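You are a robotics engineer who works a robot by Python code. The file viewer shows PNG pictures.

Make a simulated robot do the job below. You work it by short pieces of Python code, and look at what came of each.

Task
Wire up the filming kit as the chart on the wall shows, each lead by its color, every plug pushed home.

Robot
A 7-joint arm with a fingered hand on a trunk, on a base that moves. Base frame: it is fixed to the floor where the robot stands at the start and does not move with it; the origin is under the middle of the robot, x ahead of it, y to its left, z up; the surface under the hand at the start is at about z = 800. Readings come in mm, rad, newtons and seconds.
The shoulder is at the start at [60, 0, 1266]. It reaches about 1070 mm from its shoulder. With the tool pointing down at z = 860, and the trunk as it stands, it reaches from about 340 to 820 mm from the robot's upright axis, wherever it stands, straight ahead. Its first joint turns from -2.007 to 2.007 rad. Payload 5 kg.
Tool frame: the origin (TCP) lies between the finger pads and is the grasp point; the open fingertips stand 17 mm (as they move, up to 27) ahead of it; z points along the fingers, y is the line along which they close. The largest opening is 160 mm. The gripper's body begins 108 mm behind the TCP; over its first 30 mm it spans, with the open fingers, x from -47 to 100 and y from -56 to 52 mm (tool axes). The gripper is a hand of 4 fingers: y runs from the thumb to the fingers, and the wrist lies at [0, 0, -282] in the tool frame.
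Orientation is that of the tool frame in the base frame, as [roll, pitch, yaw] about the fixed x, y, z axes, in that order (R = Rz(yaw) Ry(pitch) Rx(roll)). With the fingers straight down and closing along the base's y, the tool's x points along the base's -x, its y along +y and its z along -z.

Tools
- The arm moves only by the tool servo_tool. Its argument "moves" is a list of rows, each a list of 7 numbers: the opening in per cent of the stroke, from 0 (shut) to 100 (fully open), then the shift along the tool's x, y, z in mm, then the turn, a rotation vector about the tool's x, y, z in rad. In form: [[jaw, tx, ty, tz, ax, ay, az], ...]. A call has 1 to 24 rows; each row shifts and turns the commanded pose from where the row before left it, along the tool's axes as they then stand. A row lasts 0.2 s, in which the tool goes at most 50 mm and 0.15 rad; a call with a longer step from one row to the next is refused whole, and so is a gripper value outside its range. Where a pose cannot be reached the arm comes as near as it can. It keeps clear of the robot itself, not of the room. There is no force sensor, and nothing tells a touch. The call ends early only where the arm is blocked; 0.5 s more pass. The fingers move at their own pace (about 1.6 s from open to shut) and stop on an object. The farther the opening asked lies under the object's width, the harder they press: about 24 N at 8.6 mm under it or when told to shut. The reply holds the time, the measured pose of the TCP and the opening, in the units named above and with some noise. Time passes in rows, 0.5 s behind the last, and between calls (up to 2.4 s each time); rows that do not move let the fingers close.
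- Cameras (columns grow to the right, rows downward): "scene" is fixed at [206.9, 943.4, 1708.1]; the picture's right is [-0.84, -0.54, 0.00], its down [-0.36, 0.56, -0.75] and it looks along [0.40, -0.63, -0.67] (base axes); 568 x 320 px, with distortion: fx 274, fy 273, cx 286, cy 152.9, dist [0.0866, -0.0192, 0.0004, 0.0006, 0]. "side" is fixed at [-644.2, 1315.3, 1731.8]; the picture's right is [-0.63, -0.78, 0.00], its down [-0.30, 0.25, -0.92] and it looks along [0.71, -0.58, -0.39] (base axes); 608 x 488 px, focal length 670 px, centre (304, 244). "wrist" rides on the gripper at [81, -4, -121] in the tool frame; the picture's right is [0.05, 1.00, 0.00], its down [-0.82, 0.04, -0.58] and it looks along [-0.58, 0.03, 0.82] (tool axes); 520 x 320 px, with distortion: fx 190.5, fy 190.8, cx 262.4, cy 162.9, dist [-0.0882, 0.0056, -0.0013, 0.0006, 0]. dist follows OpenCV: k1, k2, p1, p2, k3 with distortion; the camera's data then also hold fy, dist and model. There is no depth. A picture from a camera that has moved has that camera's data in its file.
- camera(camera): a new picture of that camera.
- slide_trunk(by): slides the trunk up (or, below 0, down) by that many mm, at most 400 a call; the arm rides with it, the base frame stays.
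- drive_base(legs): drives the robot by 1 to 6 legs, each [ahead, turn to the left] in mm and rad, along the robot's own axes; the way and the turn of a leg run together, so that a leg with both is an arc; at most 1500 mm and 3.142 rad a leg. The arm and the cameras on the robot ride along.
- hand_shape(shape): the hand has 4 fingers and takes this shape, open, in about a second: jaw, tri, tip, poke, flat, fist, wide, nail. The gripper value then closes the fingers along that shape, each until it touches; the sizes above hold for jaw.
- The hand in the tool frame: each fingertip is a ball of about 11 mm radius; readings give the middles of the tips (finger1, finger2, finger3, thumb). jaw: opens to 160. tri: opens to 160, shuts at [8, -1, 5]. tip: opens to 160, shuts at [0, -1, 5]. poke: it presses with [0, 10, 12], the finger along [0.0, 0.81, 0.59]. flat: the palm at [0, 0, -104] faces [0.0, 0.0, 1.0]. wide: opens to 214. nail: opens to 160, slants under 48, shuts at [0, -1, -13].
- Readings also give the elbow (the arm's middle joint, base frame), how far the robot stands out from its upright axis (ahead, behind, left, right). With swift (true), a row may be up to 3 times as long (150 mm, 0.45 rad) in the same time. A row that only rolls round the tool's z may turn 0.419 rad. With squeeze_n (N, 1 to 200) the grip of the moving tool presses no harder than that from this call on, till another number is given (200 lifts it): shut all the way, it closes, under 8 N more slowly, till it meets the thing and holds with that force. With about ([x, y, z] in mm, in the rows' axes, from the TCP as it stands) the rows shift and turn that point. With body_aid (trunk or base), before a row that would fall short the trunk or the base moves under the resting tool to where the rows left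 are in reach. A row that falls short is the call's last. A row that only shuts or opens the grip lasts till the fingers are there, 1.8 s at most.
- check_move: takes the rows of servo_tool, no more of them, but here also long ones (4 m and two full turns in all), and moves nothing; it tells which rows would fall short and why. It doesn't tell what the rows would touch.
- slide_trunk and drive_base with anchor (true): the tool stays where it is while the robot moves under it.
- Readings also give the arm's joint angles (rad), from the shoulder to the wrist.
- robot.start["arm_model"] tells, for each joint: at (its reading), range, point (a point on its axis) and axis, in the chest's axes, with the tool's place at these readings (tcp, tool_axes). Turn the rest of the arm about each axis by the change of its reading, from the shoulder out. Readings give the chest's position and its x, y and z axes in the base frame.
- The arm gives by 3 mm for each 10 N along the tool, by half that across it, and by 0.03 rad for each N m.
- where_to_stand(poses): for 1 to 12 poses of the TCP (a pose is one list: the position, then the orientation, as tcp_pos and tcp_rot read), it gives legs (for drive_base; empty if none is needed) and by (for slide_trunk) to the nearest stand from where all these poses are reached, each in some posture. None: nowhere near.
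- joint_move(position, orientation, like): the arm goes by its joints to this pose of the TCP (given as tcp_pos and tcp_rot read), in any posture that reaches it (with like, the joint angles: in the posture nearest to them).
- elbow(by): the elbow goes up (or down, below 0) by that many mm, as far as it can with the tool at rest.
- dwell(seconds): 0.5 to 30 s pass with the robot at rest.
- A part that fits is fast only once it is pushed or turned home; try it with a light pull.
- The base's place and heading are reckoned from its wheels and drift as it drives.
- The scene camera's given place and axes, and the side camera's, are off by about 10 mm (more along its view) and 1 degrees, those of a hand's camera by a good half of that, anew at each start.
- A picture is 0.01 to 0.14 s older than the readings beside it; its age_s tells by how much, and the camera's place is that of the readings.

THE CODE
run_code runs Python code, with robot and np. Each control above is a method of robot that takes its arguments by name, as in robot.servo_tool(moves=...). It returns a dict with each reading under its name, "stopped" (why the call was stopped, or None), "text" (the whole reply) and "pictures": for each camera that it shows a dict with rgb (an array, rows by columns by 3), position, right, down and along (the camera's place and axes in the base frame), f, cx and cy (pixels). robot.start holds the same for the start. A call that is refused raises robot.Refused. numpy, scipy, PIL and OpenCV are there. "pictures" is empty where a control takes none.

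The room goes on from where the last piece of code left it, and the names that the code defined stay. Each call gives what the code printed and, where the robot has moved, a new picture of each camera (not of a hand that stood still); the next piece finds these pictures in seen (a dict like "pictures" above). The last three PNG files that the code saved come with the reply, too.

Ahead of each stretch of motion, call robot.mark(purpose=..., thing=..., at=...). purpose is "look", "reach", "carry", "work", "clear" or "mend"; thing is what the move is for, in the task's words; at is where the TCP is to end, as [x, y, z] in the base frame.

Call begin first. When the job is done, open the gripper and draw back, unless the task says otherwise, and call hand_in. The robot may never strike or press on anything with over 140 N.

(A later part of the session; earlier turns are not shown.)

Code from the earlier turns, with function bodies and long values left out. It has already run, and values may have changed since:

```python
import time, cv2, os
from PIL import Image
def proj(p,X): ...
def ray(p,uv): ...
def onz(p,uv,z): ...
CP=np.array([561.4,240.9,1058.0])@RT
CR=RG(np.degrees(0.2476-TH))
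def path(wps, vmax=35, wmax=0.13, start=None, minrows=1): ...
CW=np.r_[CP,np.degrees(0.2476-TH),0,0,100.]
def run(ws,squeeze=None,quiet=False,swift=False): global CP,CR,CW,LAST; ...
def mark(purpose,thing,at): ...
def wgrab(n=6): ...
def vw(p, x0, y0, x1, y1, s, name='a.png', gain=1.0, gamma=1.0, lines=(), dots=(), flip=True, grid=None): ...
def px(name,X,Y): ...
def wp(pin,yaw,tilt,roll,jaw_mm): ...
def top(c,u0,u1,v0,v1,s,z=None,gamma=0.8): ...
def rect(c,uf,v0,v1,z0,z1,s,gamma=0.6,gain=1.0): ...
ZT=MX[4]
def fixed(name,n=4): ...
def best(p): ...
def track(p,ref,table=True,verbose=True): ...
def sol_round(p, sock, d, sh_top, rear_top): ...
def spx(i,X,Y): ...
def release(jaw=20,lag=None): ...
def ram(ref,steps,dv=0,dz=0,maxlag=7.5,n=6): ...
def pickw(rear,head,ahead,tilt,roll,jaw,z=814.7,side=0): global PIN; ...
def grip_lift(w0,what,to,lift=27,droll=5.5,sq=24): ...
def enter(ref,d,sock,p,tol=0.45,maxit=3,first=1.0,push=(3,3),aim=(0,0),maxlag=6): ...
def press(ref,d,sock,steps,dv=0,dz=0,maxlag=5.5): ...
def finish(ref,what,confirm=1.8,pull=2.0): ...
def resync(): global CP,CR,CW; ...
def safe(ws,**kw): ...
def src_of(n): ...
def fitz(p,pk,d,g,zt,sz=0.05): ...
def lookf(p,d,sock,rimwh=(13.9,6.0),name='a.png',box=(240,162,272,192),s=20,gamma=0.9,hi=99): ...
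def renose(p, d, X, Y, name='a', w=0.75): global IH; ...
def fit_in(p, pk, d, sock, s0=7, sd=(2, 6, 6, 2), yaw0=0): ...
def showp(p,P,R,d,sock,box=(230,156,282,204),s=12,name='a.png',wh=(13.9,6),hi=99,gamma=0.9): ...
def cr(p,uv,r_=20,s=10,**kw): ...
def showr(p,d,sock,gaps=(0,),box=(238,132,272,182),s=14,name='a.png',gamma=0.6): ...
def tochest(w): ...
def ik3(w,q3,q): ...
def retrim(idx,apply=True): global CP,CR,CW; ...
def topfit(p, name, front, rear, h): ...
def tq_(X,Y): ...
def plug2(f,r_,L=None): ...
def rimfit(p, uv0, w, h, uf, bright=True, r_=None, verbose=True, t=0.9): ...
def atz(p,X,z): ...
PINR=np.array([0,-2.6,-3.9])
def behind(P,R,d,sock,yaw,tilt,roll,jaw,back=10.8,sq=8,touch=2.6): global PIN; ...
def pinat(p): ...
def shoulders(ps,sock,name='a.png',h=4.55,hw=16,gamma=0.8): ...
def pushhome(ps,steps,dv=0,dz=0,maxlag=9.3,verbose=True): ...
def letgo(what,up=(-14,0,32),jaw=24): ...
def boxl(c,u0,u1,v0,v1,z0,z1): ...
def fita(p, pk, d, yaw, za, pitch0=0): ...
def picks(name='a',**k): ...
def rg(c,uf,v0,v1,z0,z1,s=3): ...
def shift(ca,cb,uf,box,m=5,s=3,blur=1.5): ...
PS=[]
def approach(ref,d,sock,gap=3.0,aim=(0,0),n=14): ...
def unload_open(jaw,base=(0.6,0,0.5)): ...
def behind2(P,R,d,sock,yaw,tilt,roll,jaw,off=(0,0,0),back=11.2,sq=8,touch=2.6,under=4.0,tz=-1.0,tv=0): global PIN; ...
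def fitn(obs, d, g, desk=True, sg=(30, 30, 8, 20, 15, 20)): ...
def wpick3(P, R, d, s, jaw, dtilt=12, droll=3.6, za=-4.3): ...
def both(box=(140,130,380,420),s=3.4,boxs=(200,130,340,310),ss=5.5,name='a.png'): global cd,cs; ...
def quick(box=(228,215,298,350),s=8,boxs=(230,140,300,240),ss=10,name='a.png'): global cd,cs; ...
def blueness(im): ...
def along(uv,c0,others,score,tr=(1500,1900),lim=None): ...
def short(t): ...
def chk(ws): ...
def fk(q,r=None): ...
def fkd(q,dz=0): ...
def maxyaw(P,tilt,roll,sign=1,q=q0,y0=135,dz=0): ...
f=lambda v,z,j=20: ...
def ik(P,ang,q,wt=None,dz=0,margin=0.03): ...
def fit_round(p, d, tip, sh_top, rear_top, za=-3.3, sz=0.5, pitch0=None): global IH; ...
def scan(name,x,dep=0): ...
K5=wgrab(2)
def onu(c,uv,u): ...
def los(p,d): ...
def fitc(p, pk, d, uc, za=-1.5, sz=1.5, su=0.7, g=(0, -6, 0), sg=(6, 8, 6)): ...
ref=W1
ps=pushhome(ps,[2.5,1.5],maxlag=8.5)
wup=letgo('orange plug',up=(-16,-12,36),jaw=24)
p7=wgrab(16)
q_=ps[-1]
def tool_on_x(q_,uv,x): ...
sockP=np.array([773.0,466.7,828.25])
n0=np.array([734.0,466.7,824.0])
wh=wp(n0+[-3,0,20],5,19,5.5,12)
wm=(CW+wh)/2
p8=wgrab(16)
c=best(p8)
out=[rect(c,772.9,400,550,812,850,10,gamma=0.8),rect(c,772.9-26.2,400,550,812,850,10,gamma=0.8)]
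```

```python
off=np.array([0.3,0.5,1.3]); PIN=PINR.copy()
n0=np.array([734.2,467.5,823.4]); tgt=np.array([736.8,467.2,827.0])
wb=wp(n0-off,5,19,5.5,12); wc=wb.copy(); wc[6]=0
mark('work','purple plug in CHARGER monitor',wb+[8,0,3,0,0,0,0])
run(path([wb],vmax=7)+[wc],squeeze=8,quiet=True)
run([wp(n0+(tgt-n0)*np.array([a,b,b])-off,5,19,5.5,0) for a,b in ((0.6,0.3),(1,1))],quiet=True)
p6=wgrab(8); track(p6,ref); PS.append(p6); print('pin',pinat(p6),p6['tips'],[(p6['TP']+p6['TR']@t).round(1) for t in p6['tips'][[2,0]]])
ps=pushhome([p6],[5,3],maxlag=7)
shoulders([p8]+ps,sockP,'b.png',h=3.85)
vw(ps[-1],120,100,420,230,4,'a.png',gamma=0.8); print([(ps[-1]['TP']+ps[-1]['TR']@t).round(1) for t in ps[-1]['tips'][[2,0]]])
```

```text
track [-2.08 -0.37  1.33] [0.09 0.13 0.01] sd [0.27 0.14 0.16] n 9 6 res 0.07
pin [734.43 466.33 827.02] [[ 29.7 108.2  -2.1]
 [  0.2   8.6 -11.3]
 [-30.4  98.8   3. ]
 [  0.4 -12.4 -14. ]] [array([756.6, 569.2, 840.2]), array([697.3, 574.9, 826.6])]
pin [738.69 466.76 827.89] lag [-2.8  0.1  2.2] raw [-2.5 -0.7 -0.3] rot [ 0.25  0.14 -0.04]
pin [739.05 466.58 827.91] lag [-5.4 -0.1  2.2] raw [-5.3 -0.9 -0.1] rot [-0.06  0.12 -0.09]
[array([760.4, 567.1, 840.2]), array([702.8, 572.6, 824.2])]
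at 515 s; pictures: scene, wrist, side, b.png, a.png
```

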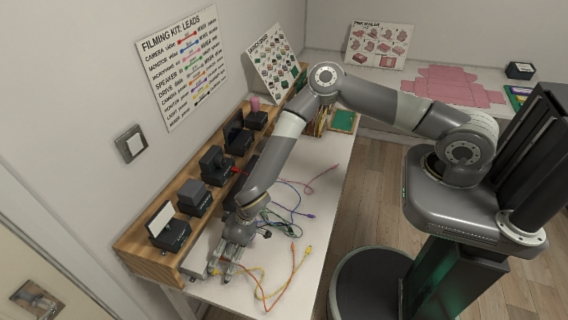

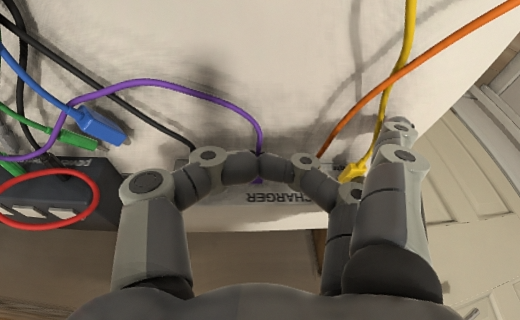

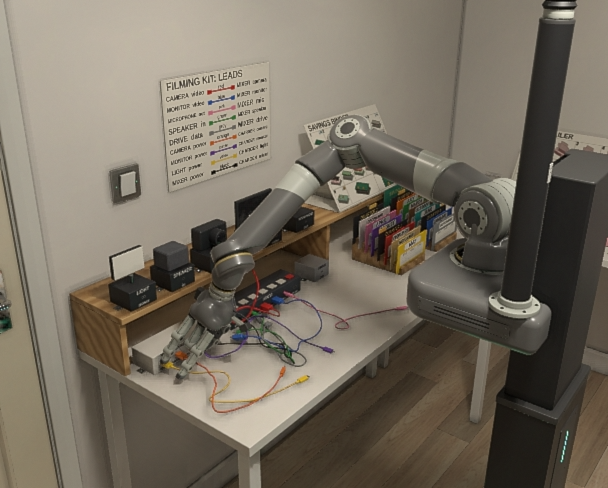

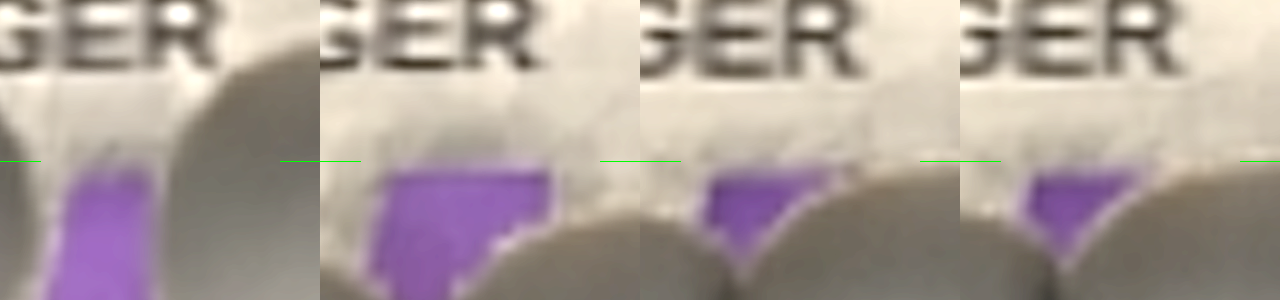

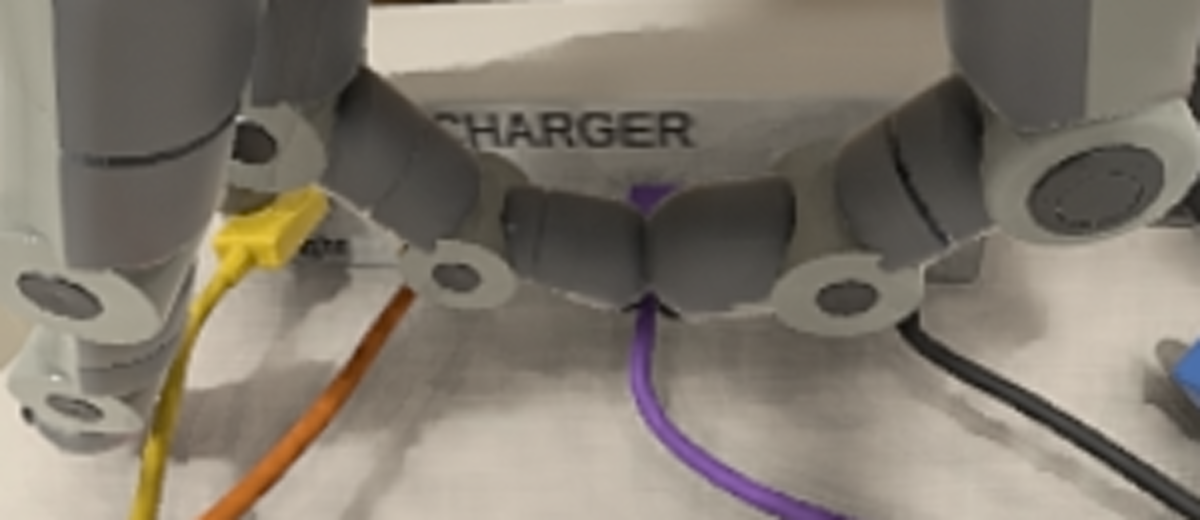

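```python
PIN=PINR.copy(); pin=CP+CR@PIN
for du,dy in ((2.2,2),(1.8,0)):
    pin=CP+CR@PIN; run([wp(pin+[du,0,-0.4],CW[3]+dy,19,5.5,0)],quiet=True); p=wgrab(10); track(p,ref,verbose=False); PS.append(p); ps.append(p)
    print('pin',pinat(p),'lag',(p['TP']-p['CP']).round(1),'raw',(p['tcp']-p['CP']).round(1),(p['TP']+p['TR']@p['tips'][2]).round(1))
    if (p['tcp']-p['CP'])[0]<-8.5: break
shoulders([ps[0]]+ps[-3:],sockP,'b.png',h=3.85)
```

```text
pin [738.49 466.18 827.89] lag [-8.2 -0.5  2.6] raw [-7.5 -1.2  0. ] [758.7 567.7 840. ]
pin [739.08 466.08 827.28] lag [-9.4 -0.6  2.4] raw [-9.1 -1.3  0.1] [759.2 567.6 839.3]
at 516 s; pictures: scene, wrist, side, b.png
```

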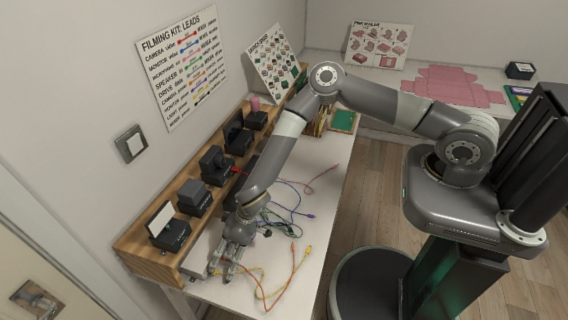

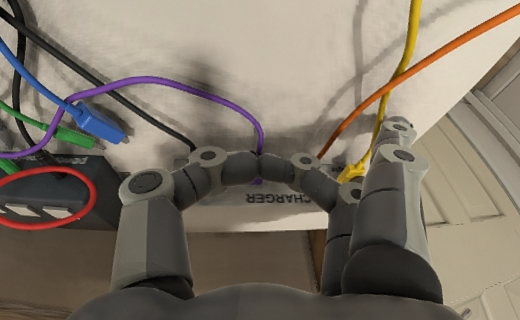

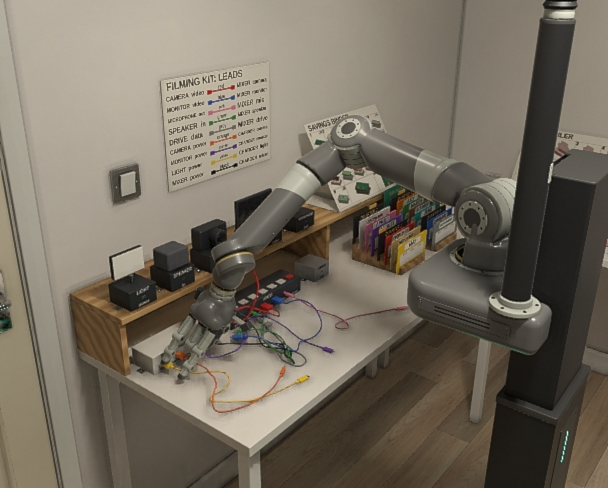

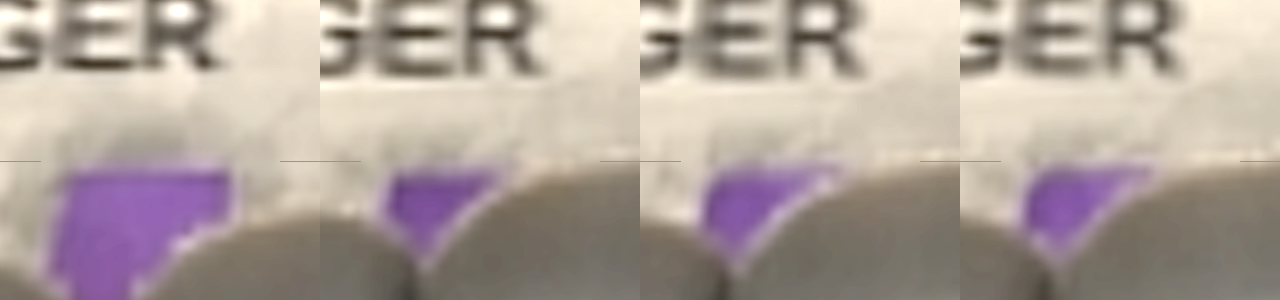

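```python
PS[-1]['TP']=PS[-1]['CP']+np.array([-8.0,-0.5,0.8])
wup=letgo('purple plug',up=(-8,0,22),jaw=12)
run(path([wup],vmax=12),quiet=True)
p9=wgrab(16); track(p9,ref); PS.append(p9)
out=[]
for q_ in (p8,p9):
    c=best(q_); a=np.hstack([rect(c,772.9,440,500,812,850,10,gamma=0.8),rect(c,772.9-26.2,440,575,812,850,10,gamma=0.8)[:, :1350]])
    for z in (824.4,832.1):
        y_=int((850-z)*10)
        for x0 in range(0,a.shape[1],50): cv2.line(a,(x0,y_),(x0+8,y_),(0,255,0),1)
    out.append(a)
Image.fromarray(np.vstack(out)).save('a.png')
vw(p9,0,0,200,240,5,'b.png',gamma=0.8)
```

```text
track [ 0.86 -0.86  1.33] [-0.05 -0.11  0.11] sd [0.66 0.58 0.57] n 3 3 res 0.17
at 518 s; pictures: scene, wrist, side, a.png, b.png
```

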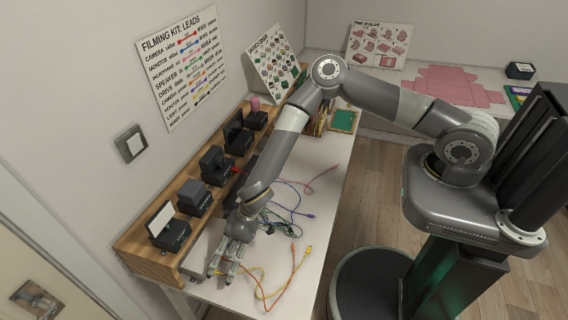

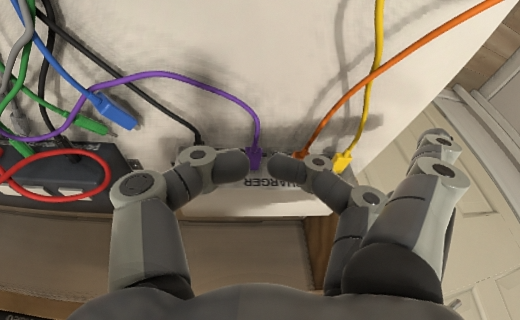

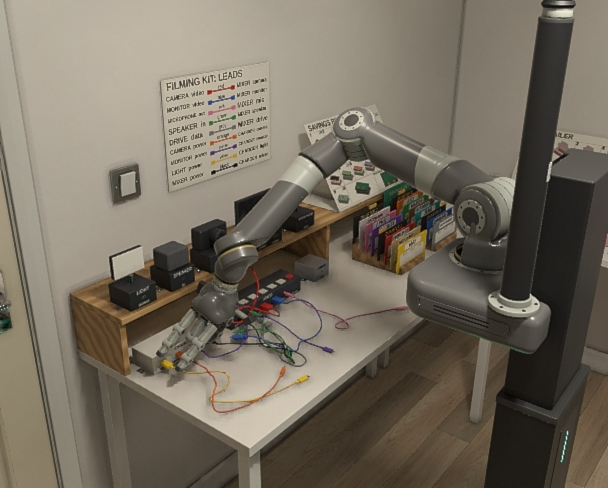

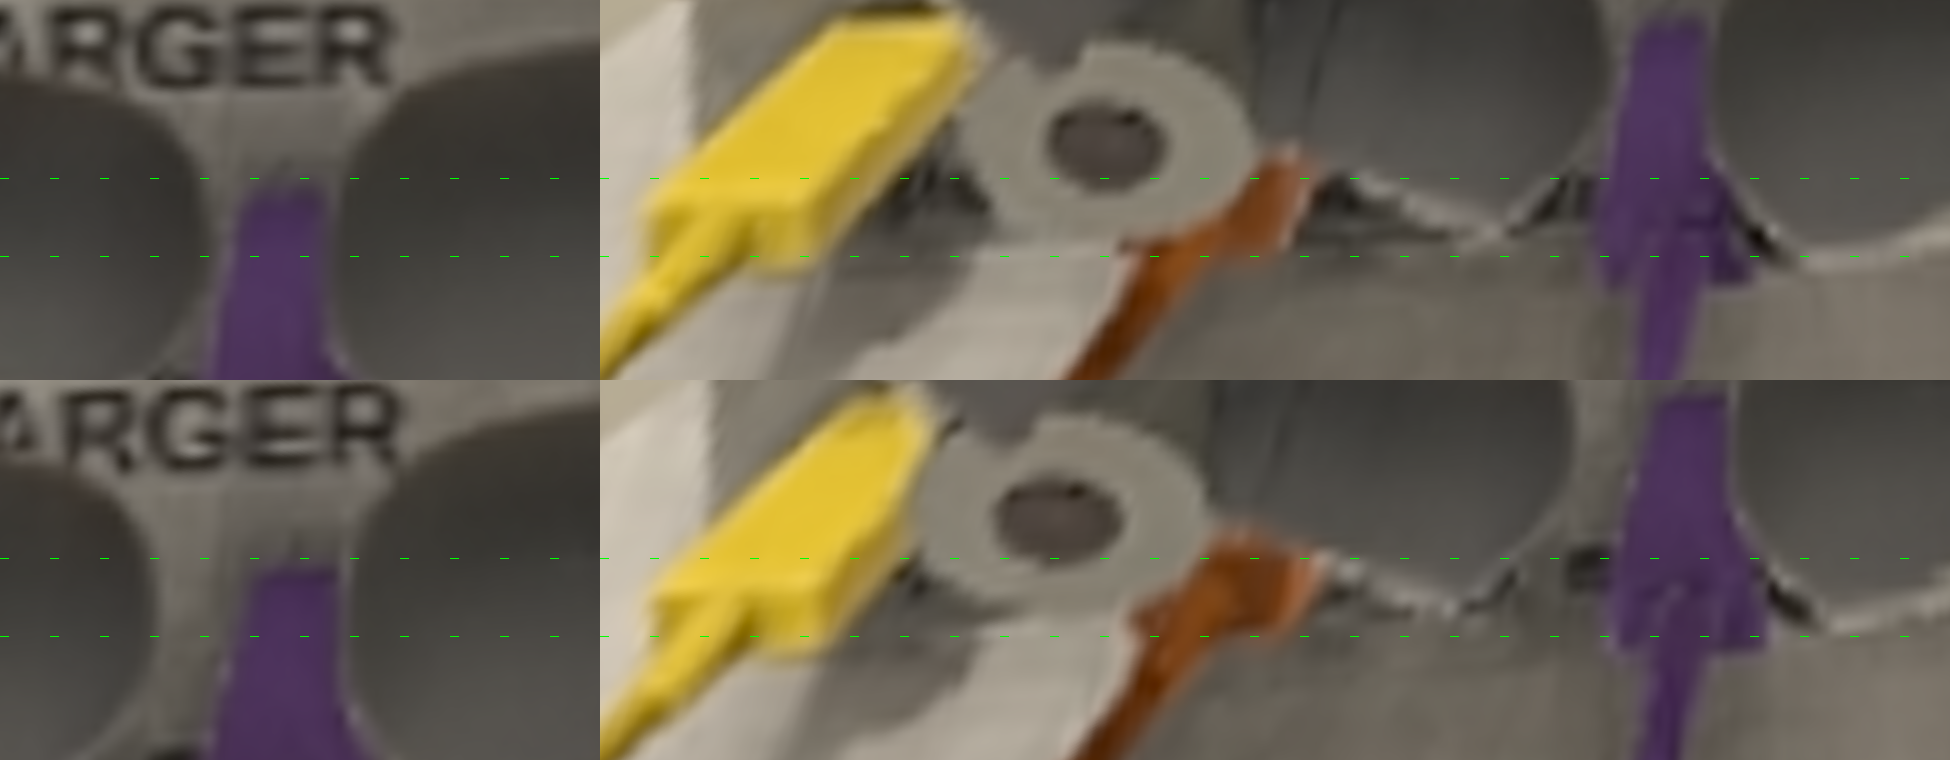

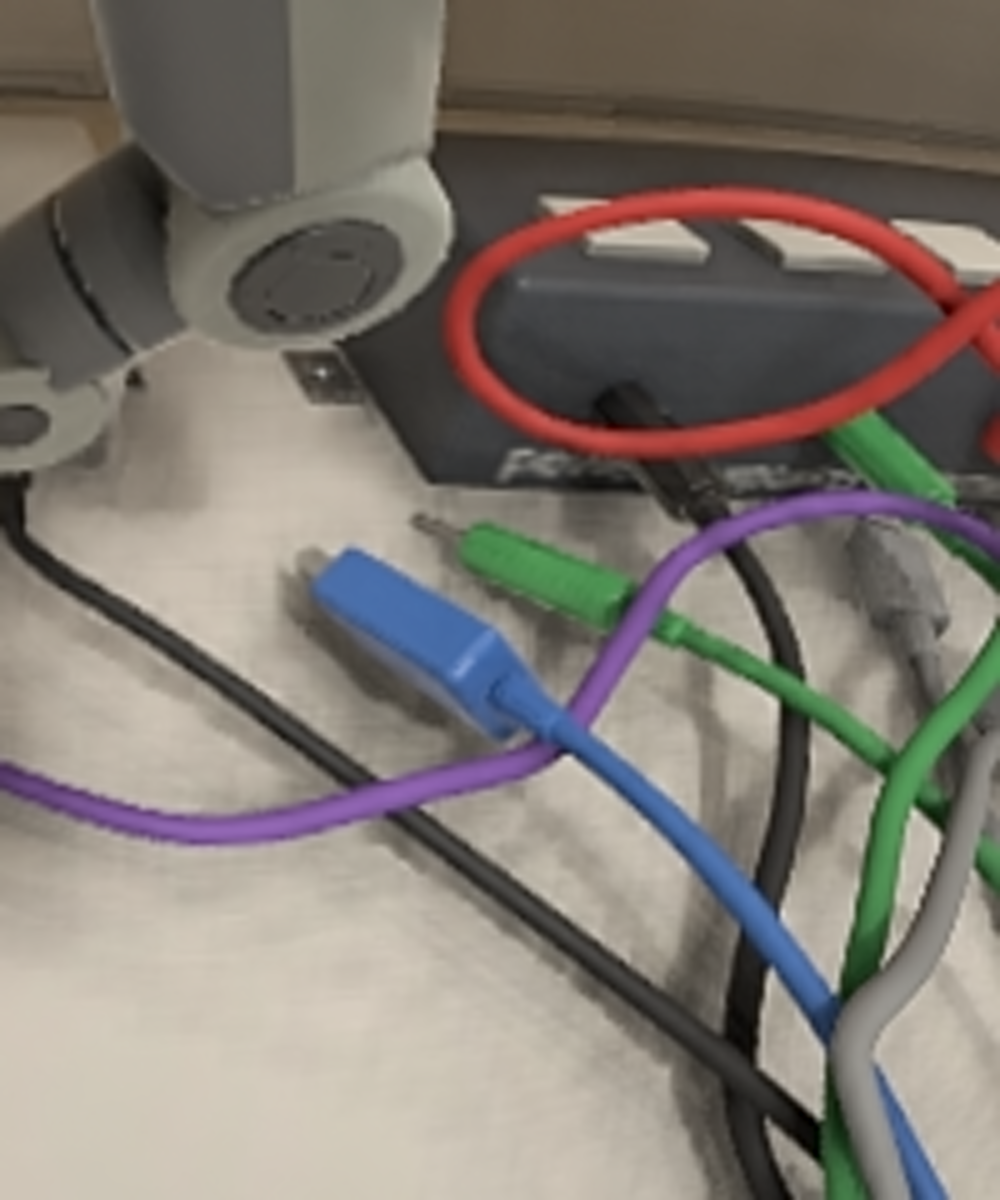

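```python
j=16/1.6
hov=np.r_[655,322,875,-8,6,8,j]
mark('reach','gray lead',[665,320,825])
r=safe(path([[695,440,880,3,14,7,j],hov],vmax=30),quiet=True)
G1=wgrab(10); c=best(G1); print(G1['tcp']-G1['CP'])
vw(G1,100,0,420,200,5,'a.png',gamma=0.8)
Image.fromarray(top(c,520,790,200,400,5,z=ZT+8)).save('b.png')
```

```text
[1.728 0.986 0.4  ]
at 520 s; pictures: scene, wrist, side, a.png, b.png
```

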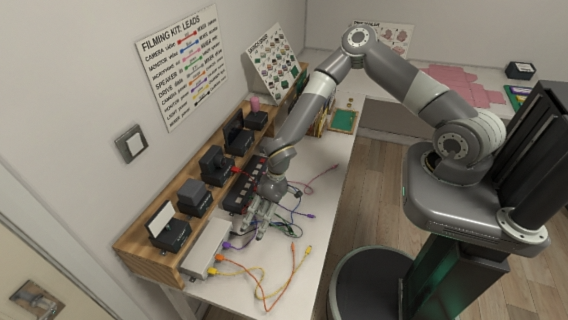

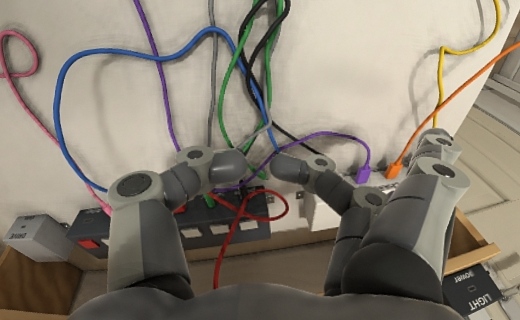

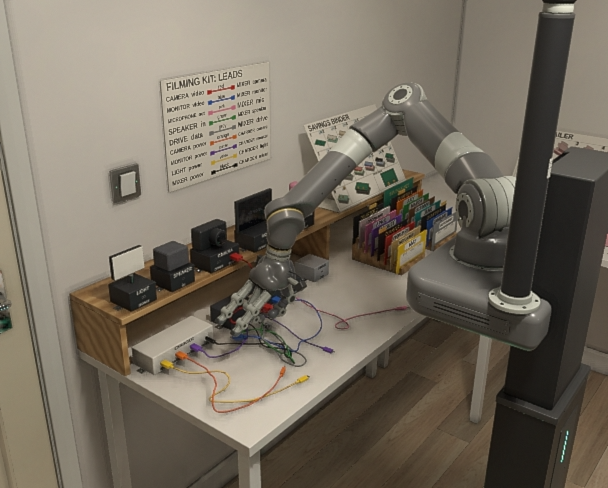

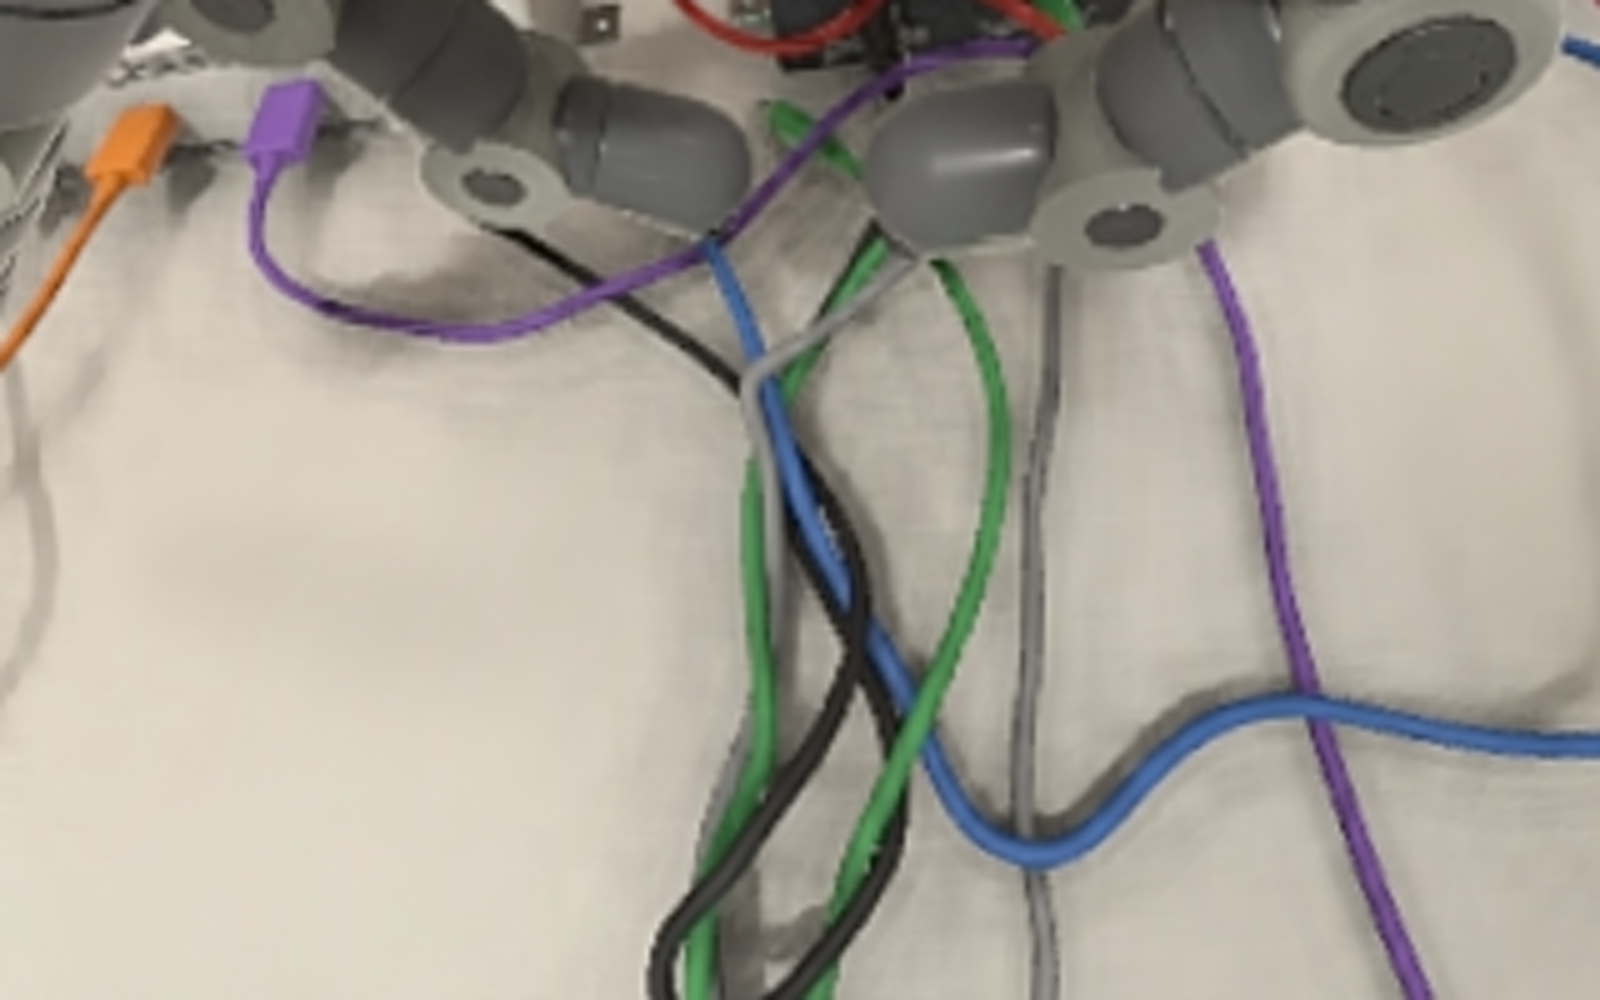

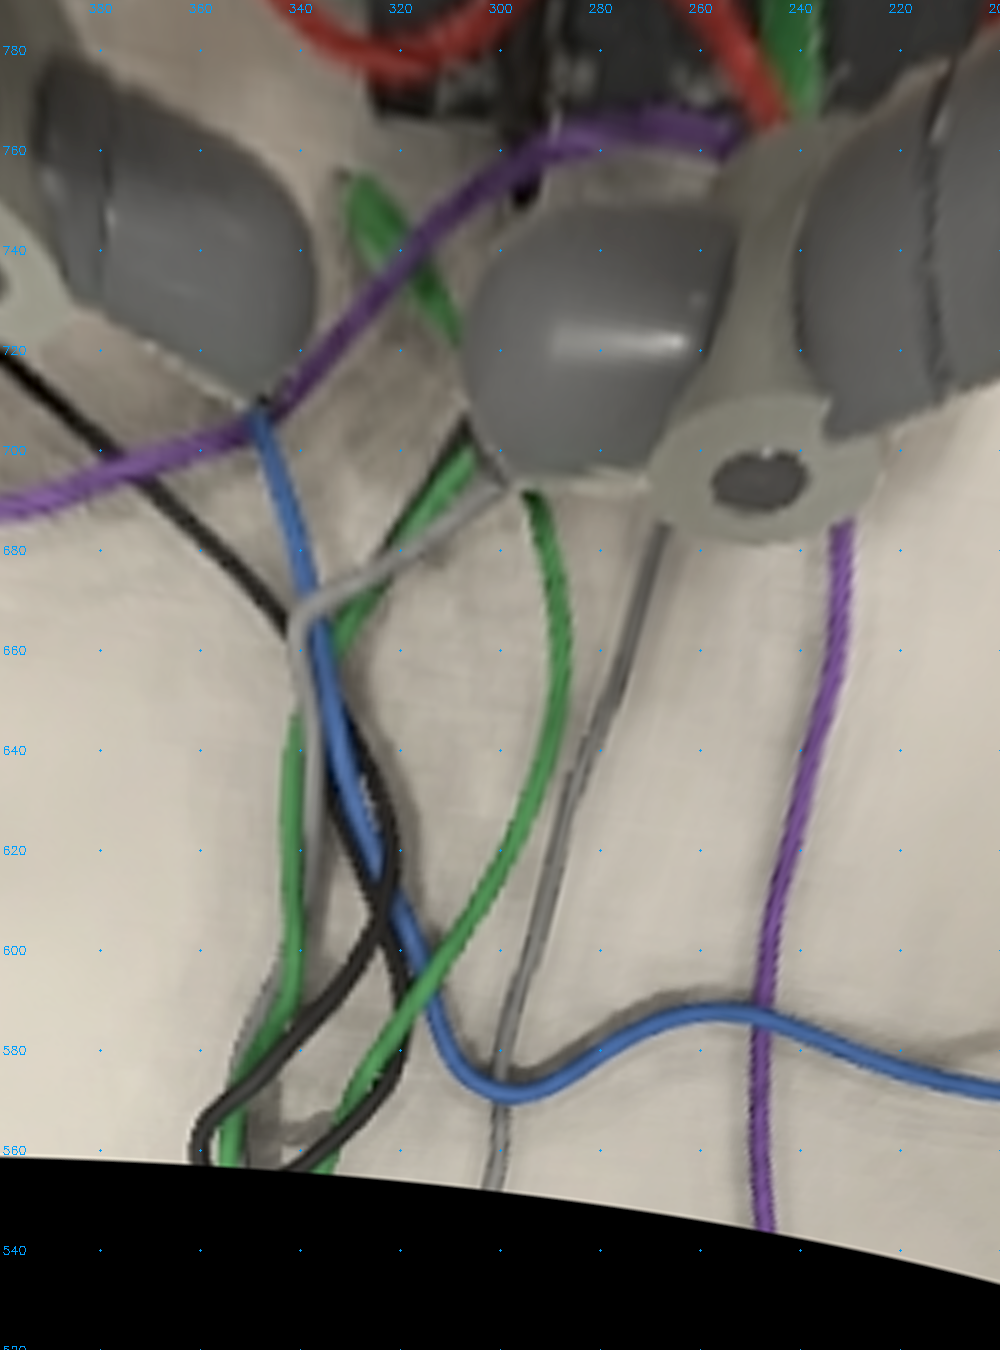

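```python
cs=fixed('scene',12); cd=fixed('side',12)
a=top(best(K5),500,680,260,390,5,z=ZT+10)
Image.fromarray(a).save('a.png')
vw(K5,50,0,135,70,14,'b.png',gamma=0.8)
Image.fromarray(np.hstack([vw(cd,255,325,315,375,14,None,flip=False,gamma=0.8),vw(cs,262,200,312,250,14,None,flip=False,gamma=0.8)])).save('c.png')
```

```text
at 520 s; pictures: a.png, b.png, c.png
```

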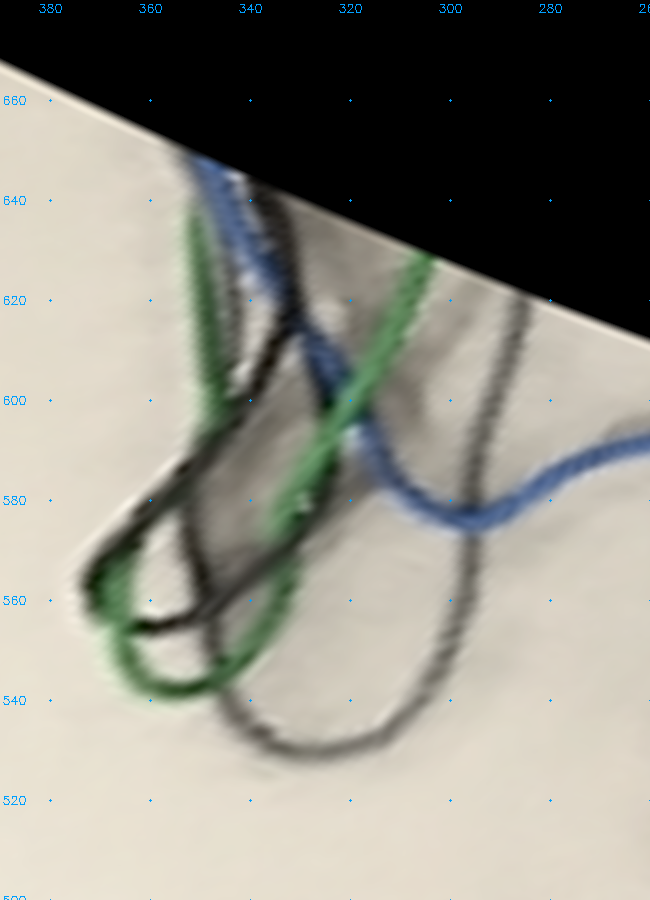

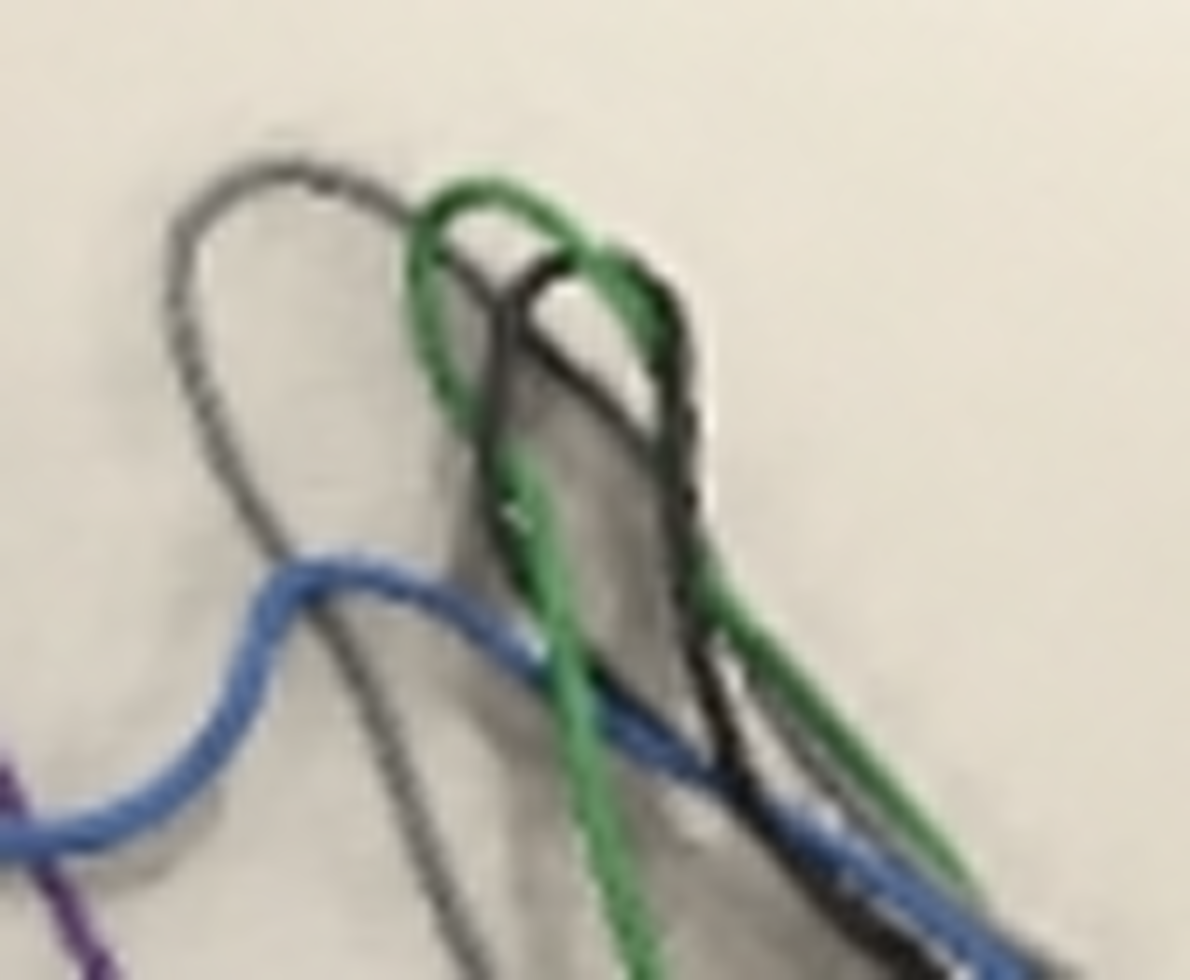

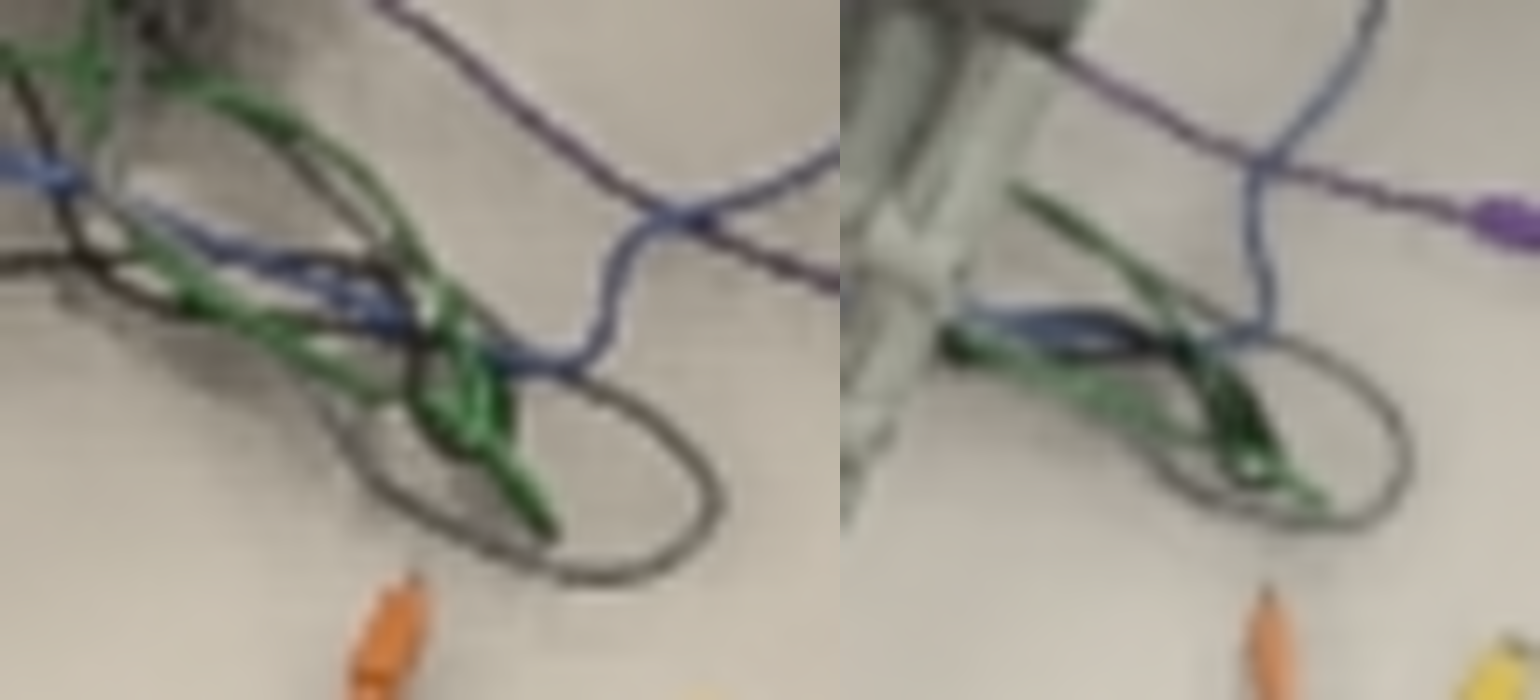

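```python
vw(G1,200,70,310,170,10,'a.png',gamma=0.8)
vw(p9,0,0,110,150,7,'b.png',gamma=0.8)
vw(p7,0,0,110,170,7,'c.png',gamma=0.8)
```

```text
at 520 s; pictures: a.png, b.png, c.png
```

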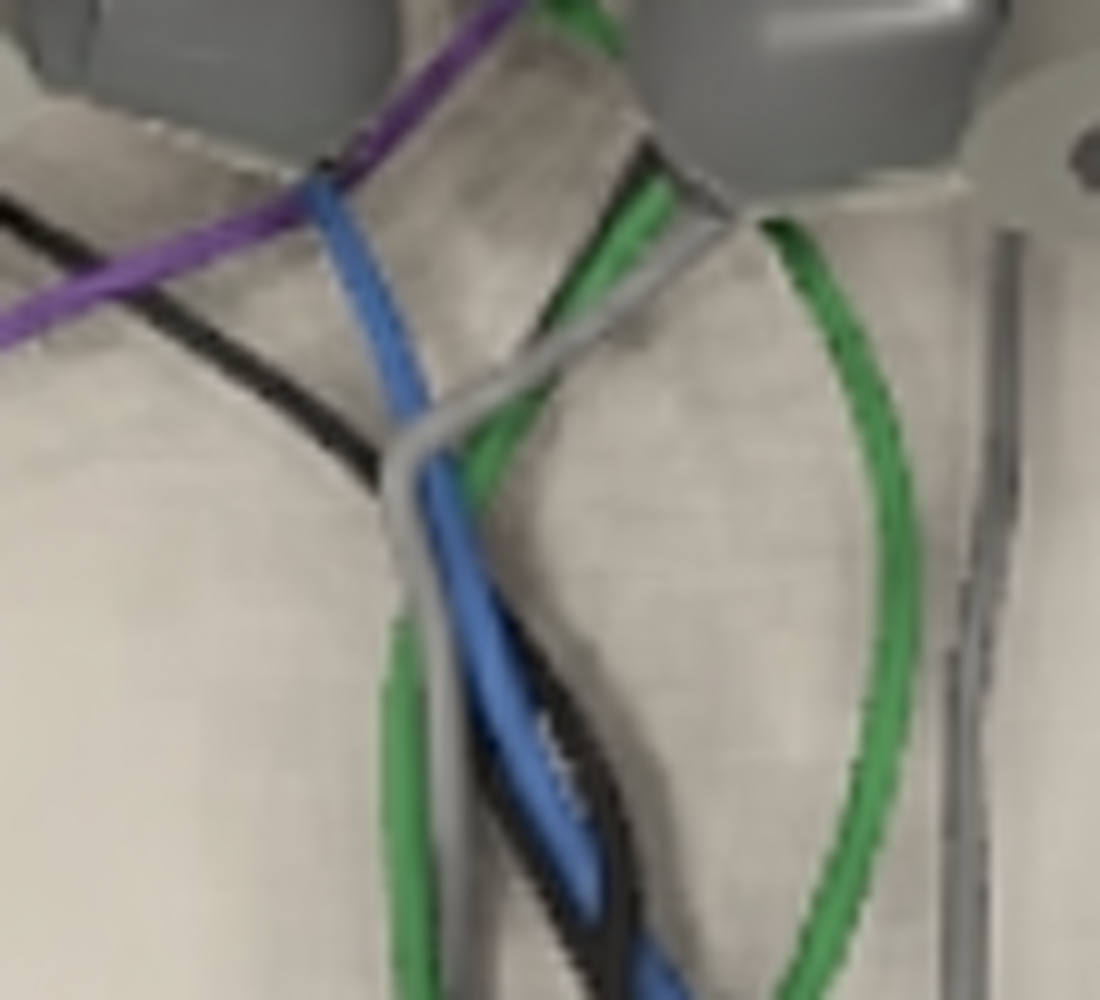

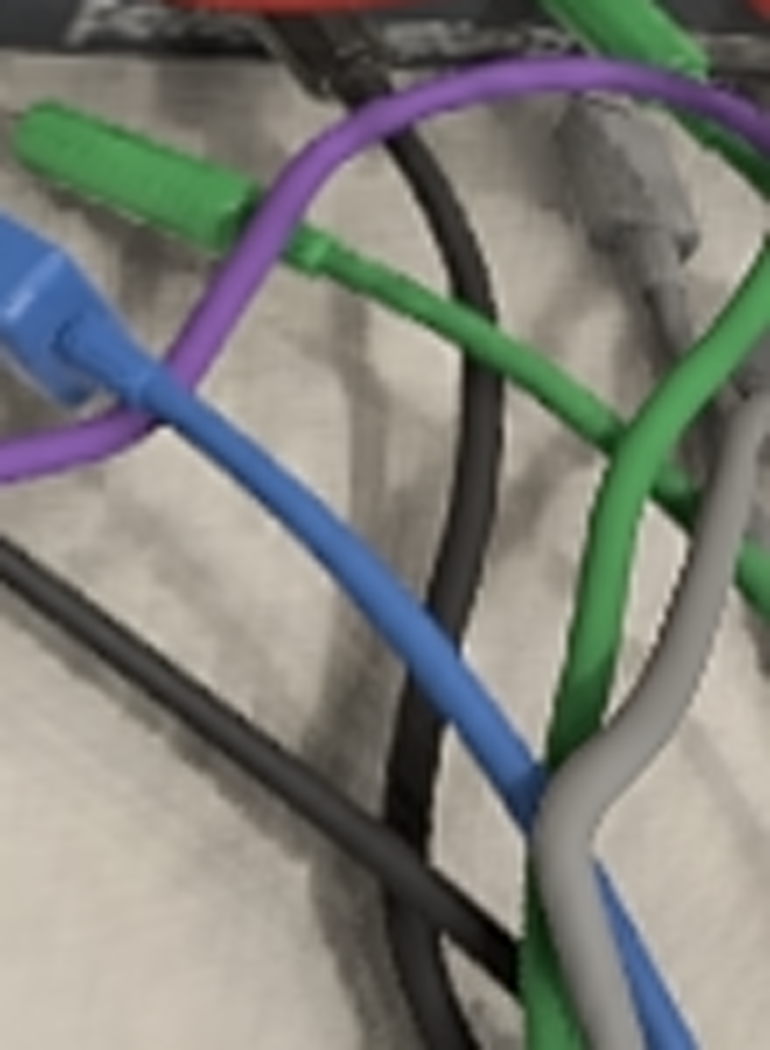

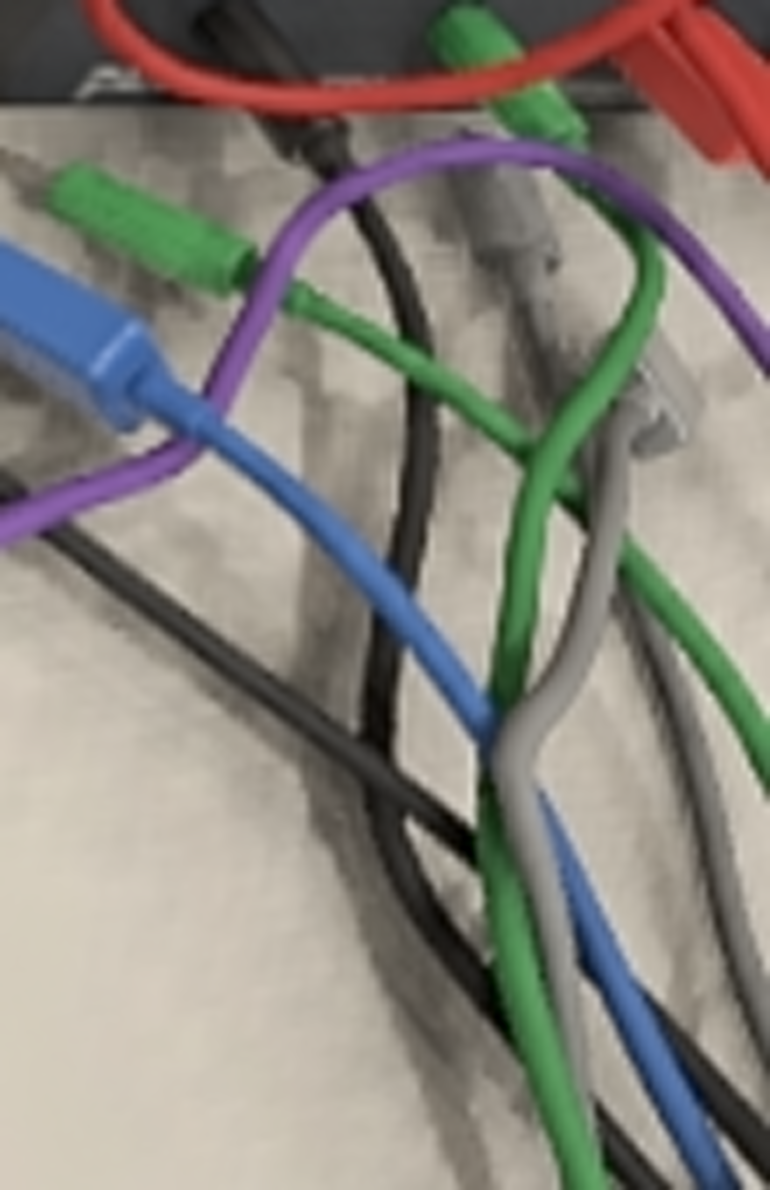

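```python
def curve3(ca,A,cb,B,zr=(803,880)):
    # points A in camera ca lifted to the depth at which they fall on the polyline B of camera cb
    B=np.array(B); t=np.linspace(0,len(B)-1,400); Bd=np.stack([np.interp(t,np.arange(len(B)),B[:,k]) for k in (0,1)],1); out=[]
    for uv in A:
        zs=np.arange(zr[0],zr[1],0.25); X=np.array([np.array(onz(ca,np.array(uv),z)).reshape(3) for z in zs]); q=proj(cb,X)
        dd=np.linalg.norm(q[:,None]-Bd[None],axis=2).min(1); i=dd.argmin(); out.append(np.r_[X[i],dd[i]])
    return np.array(out)
pa=lambda L,n: [px(n,*x) for x in L]
cg,c9,c7=best(G1),best(p9),best(p7)
gA=pa([(710,218),(620,298),(530,368),(450,420),(402,465),(405,540),(435,640),(455,780),(462,900)],'a')
gB=pa([(765,400),(735,470),(712,580),(680,680),(630,745),(575,795),(563,850),(585,940),(620,1045)],'b')
gC=pa([(625,410),(610,470),(600,560),(578,650),(545,705),(515,748),(520,810),(550,900),(572,1000),(590,1100)],'c')
print('gray',curve3(cg,gA,c9,gB).round(1),curve3(cg,gA,c7,gC).round(1),sep='\n')
nA=pa([(665,190),(600,280),(520,400),(480,480),(408,640),(402,760),(412,900)],'a')
nC=pa([(655,260),(625,345),(565,425),(530,510),(515,610),(505,720),(490,850),(515,970),(550,1080),(585,1180)],'c')
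print('green',curve3(cg,nA,c7,nC).round(1),sep='\n')
bA=pa([(320,195),(370,300),(410,400),(445,500),(480,640),(530,770),(590,890)],'a')
bC=pa([(200,425),(290,505),(380,595),(480,725),(550,815),(600,950),(660,1080),(715,1180)],'c')
print('blue',curve3(cg,bA,c7,bC).round(1),sep='\n')
```

```text
gray
[[676.4 303.3 832.8   0.2]
 [667.4 314.  833.5   0.2]
 [660.3 323.8 833.8   0.2]
 [656.1 332.3 833.    0.1]
 [651.5 337.2 833.5   0.2]
 [644.4 337.6 831.8   0.2]
 [636.6 336.  826.    7.9]
 [627.9 336.4 813.5  35.2]
 [620.  337.7 803.   59. ]]
[[676.6 303.3 832.5   0.1]
 [667.5 313.9 833.2   0.2]
 [660.3 323.8 833.8   0.2]
 [655.6 332.2 833.8   0.1]
 [651.3 337.2 833.8   0. ]
 [644.5 337.6 831.5   0.1]
 [635.8 335.8 827.8   0.1]
 [623.9 335.3 823.5   0.2]
 [614.9 336.1 818.    9.8]]
green
[[683.3 307.2 829.8   0. ]
 [673.5 315.6 828.5   0.1]
 [661.  325.5 827.2   0. ]
 [653.4 330.4 825.5   0.1]
 [637.7 338.8 824.5   0.1]
 [626.4 340.1 823.5   0.2]
 [614.  340.1 822.    0.1]]
blue
[[689.7 345.1 829.2   0.1]
 [673.1 339.8 831.2   0.1]
 [660.5 336.3 830.8   0.1]
 [648.4 333.5 831.2   0.1]
 [635.  331.6 828.2   0.1]
 [623.2 328.3 825.2   0.1]
 [612.9 324.3 822.2   0.1]]
at 520 s; pictures: none, as the robot has not moved
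```

```python
j=13/1.6
hov=np.r_[527,312,852,90,5,2,j]
ws=path([[585,318,880,45,5,5,j],hov],vmax=30,wmax=0.14); print(len(ws),short(chk(ws)))
print(short(chk(path([[585,318,880,45,5,5,j],hov,[529,320,803,90,5,2,j],[460,362,820,90,5,4,0],[400,410,830,90,5,4,0],[385,470,850,90,5,4,0]],vmax=45,wmax=0.14))))
mark('reach','gray lead',[529,320,803])
r=safe(ws,quiet=True); print(r['joint angles'],r['elbow'],{k:v for k,v in r.items() if 'stand' in k or 'ahead' in k})
G2=wgrab(10); c=best(G2); print(G2['tcp']-G2['CP'])
vw(G2,60,0,460,230,4,'a.png',gamma=0.8)
Image.fromarray(top(c,480,680,230,410,6,z=ZT+2)).save('b.png')
```

```text
14 ok
ok
[0.667, 1.136, 0.911, 2.213, -1.707, 0.834, -2.0] [437.1, 113.8, 1406.1] {'stands out': [532.0, 302.0, 345.0, 345.0]}
[ 1.216 -1.854 -0.7  ]
at 524 s; pictures: scene, wrist, side, a.png, b.png
```

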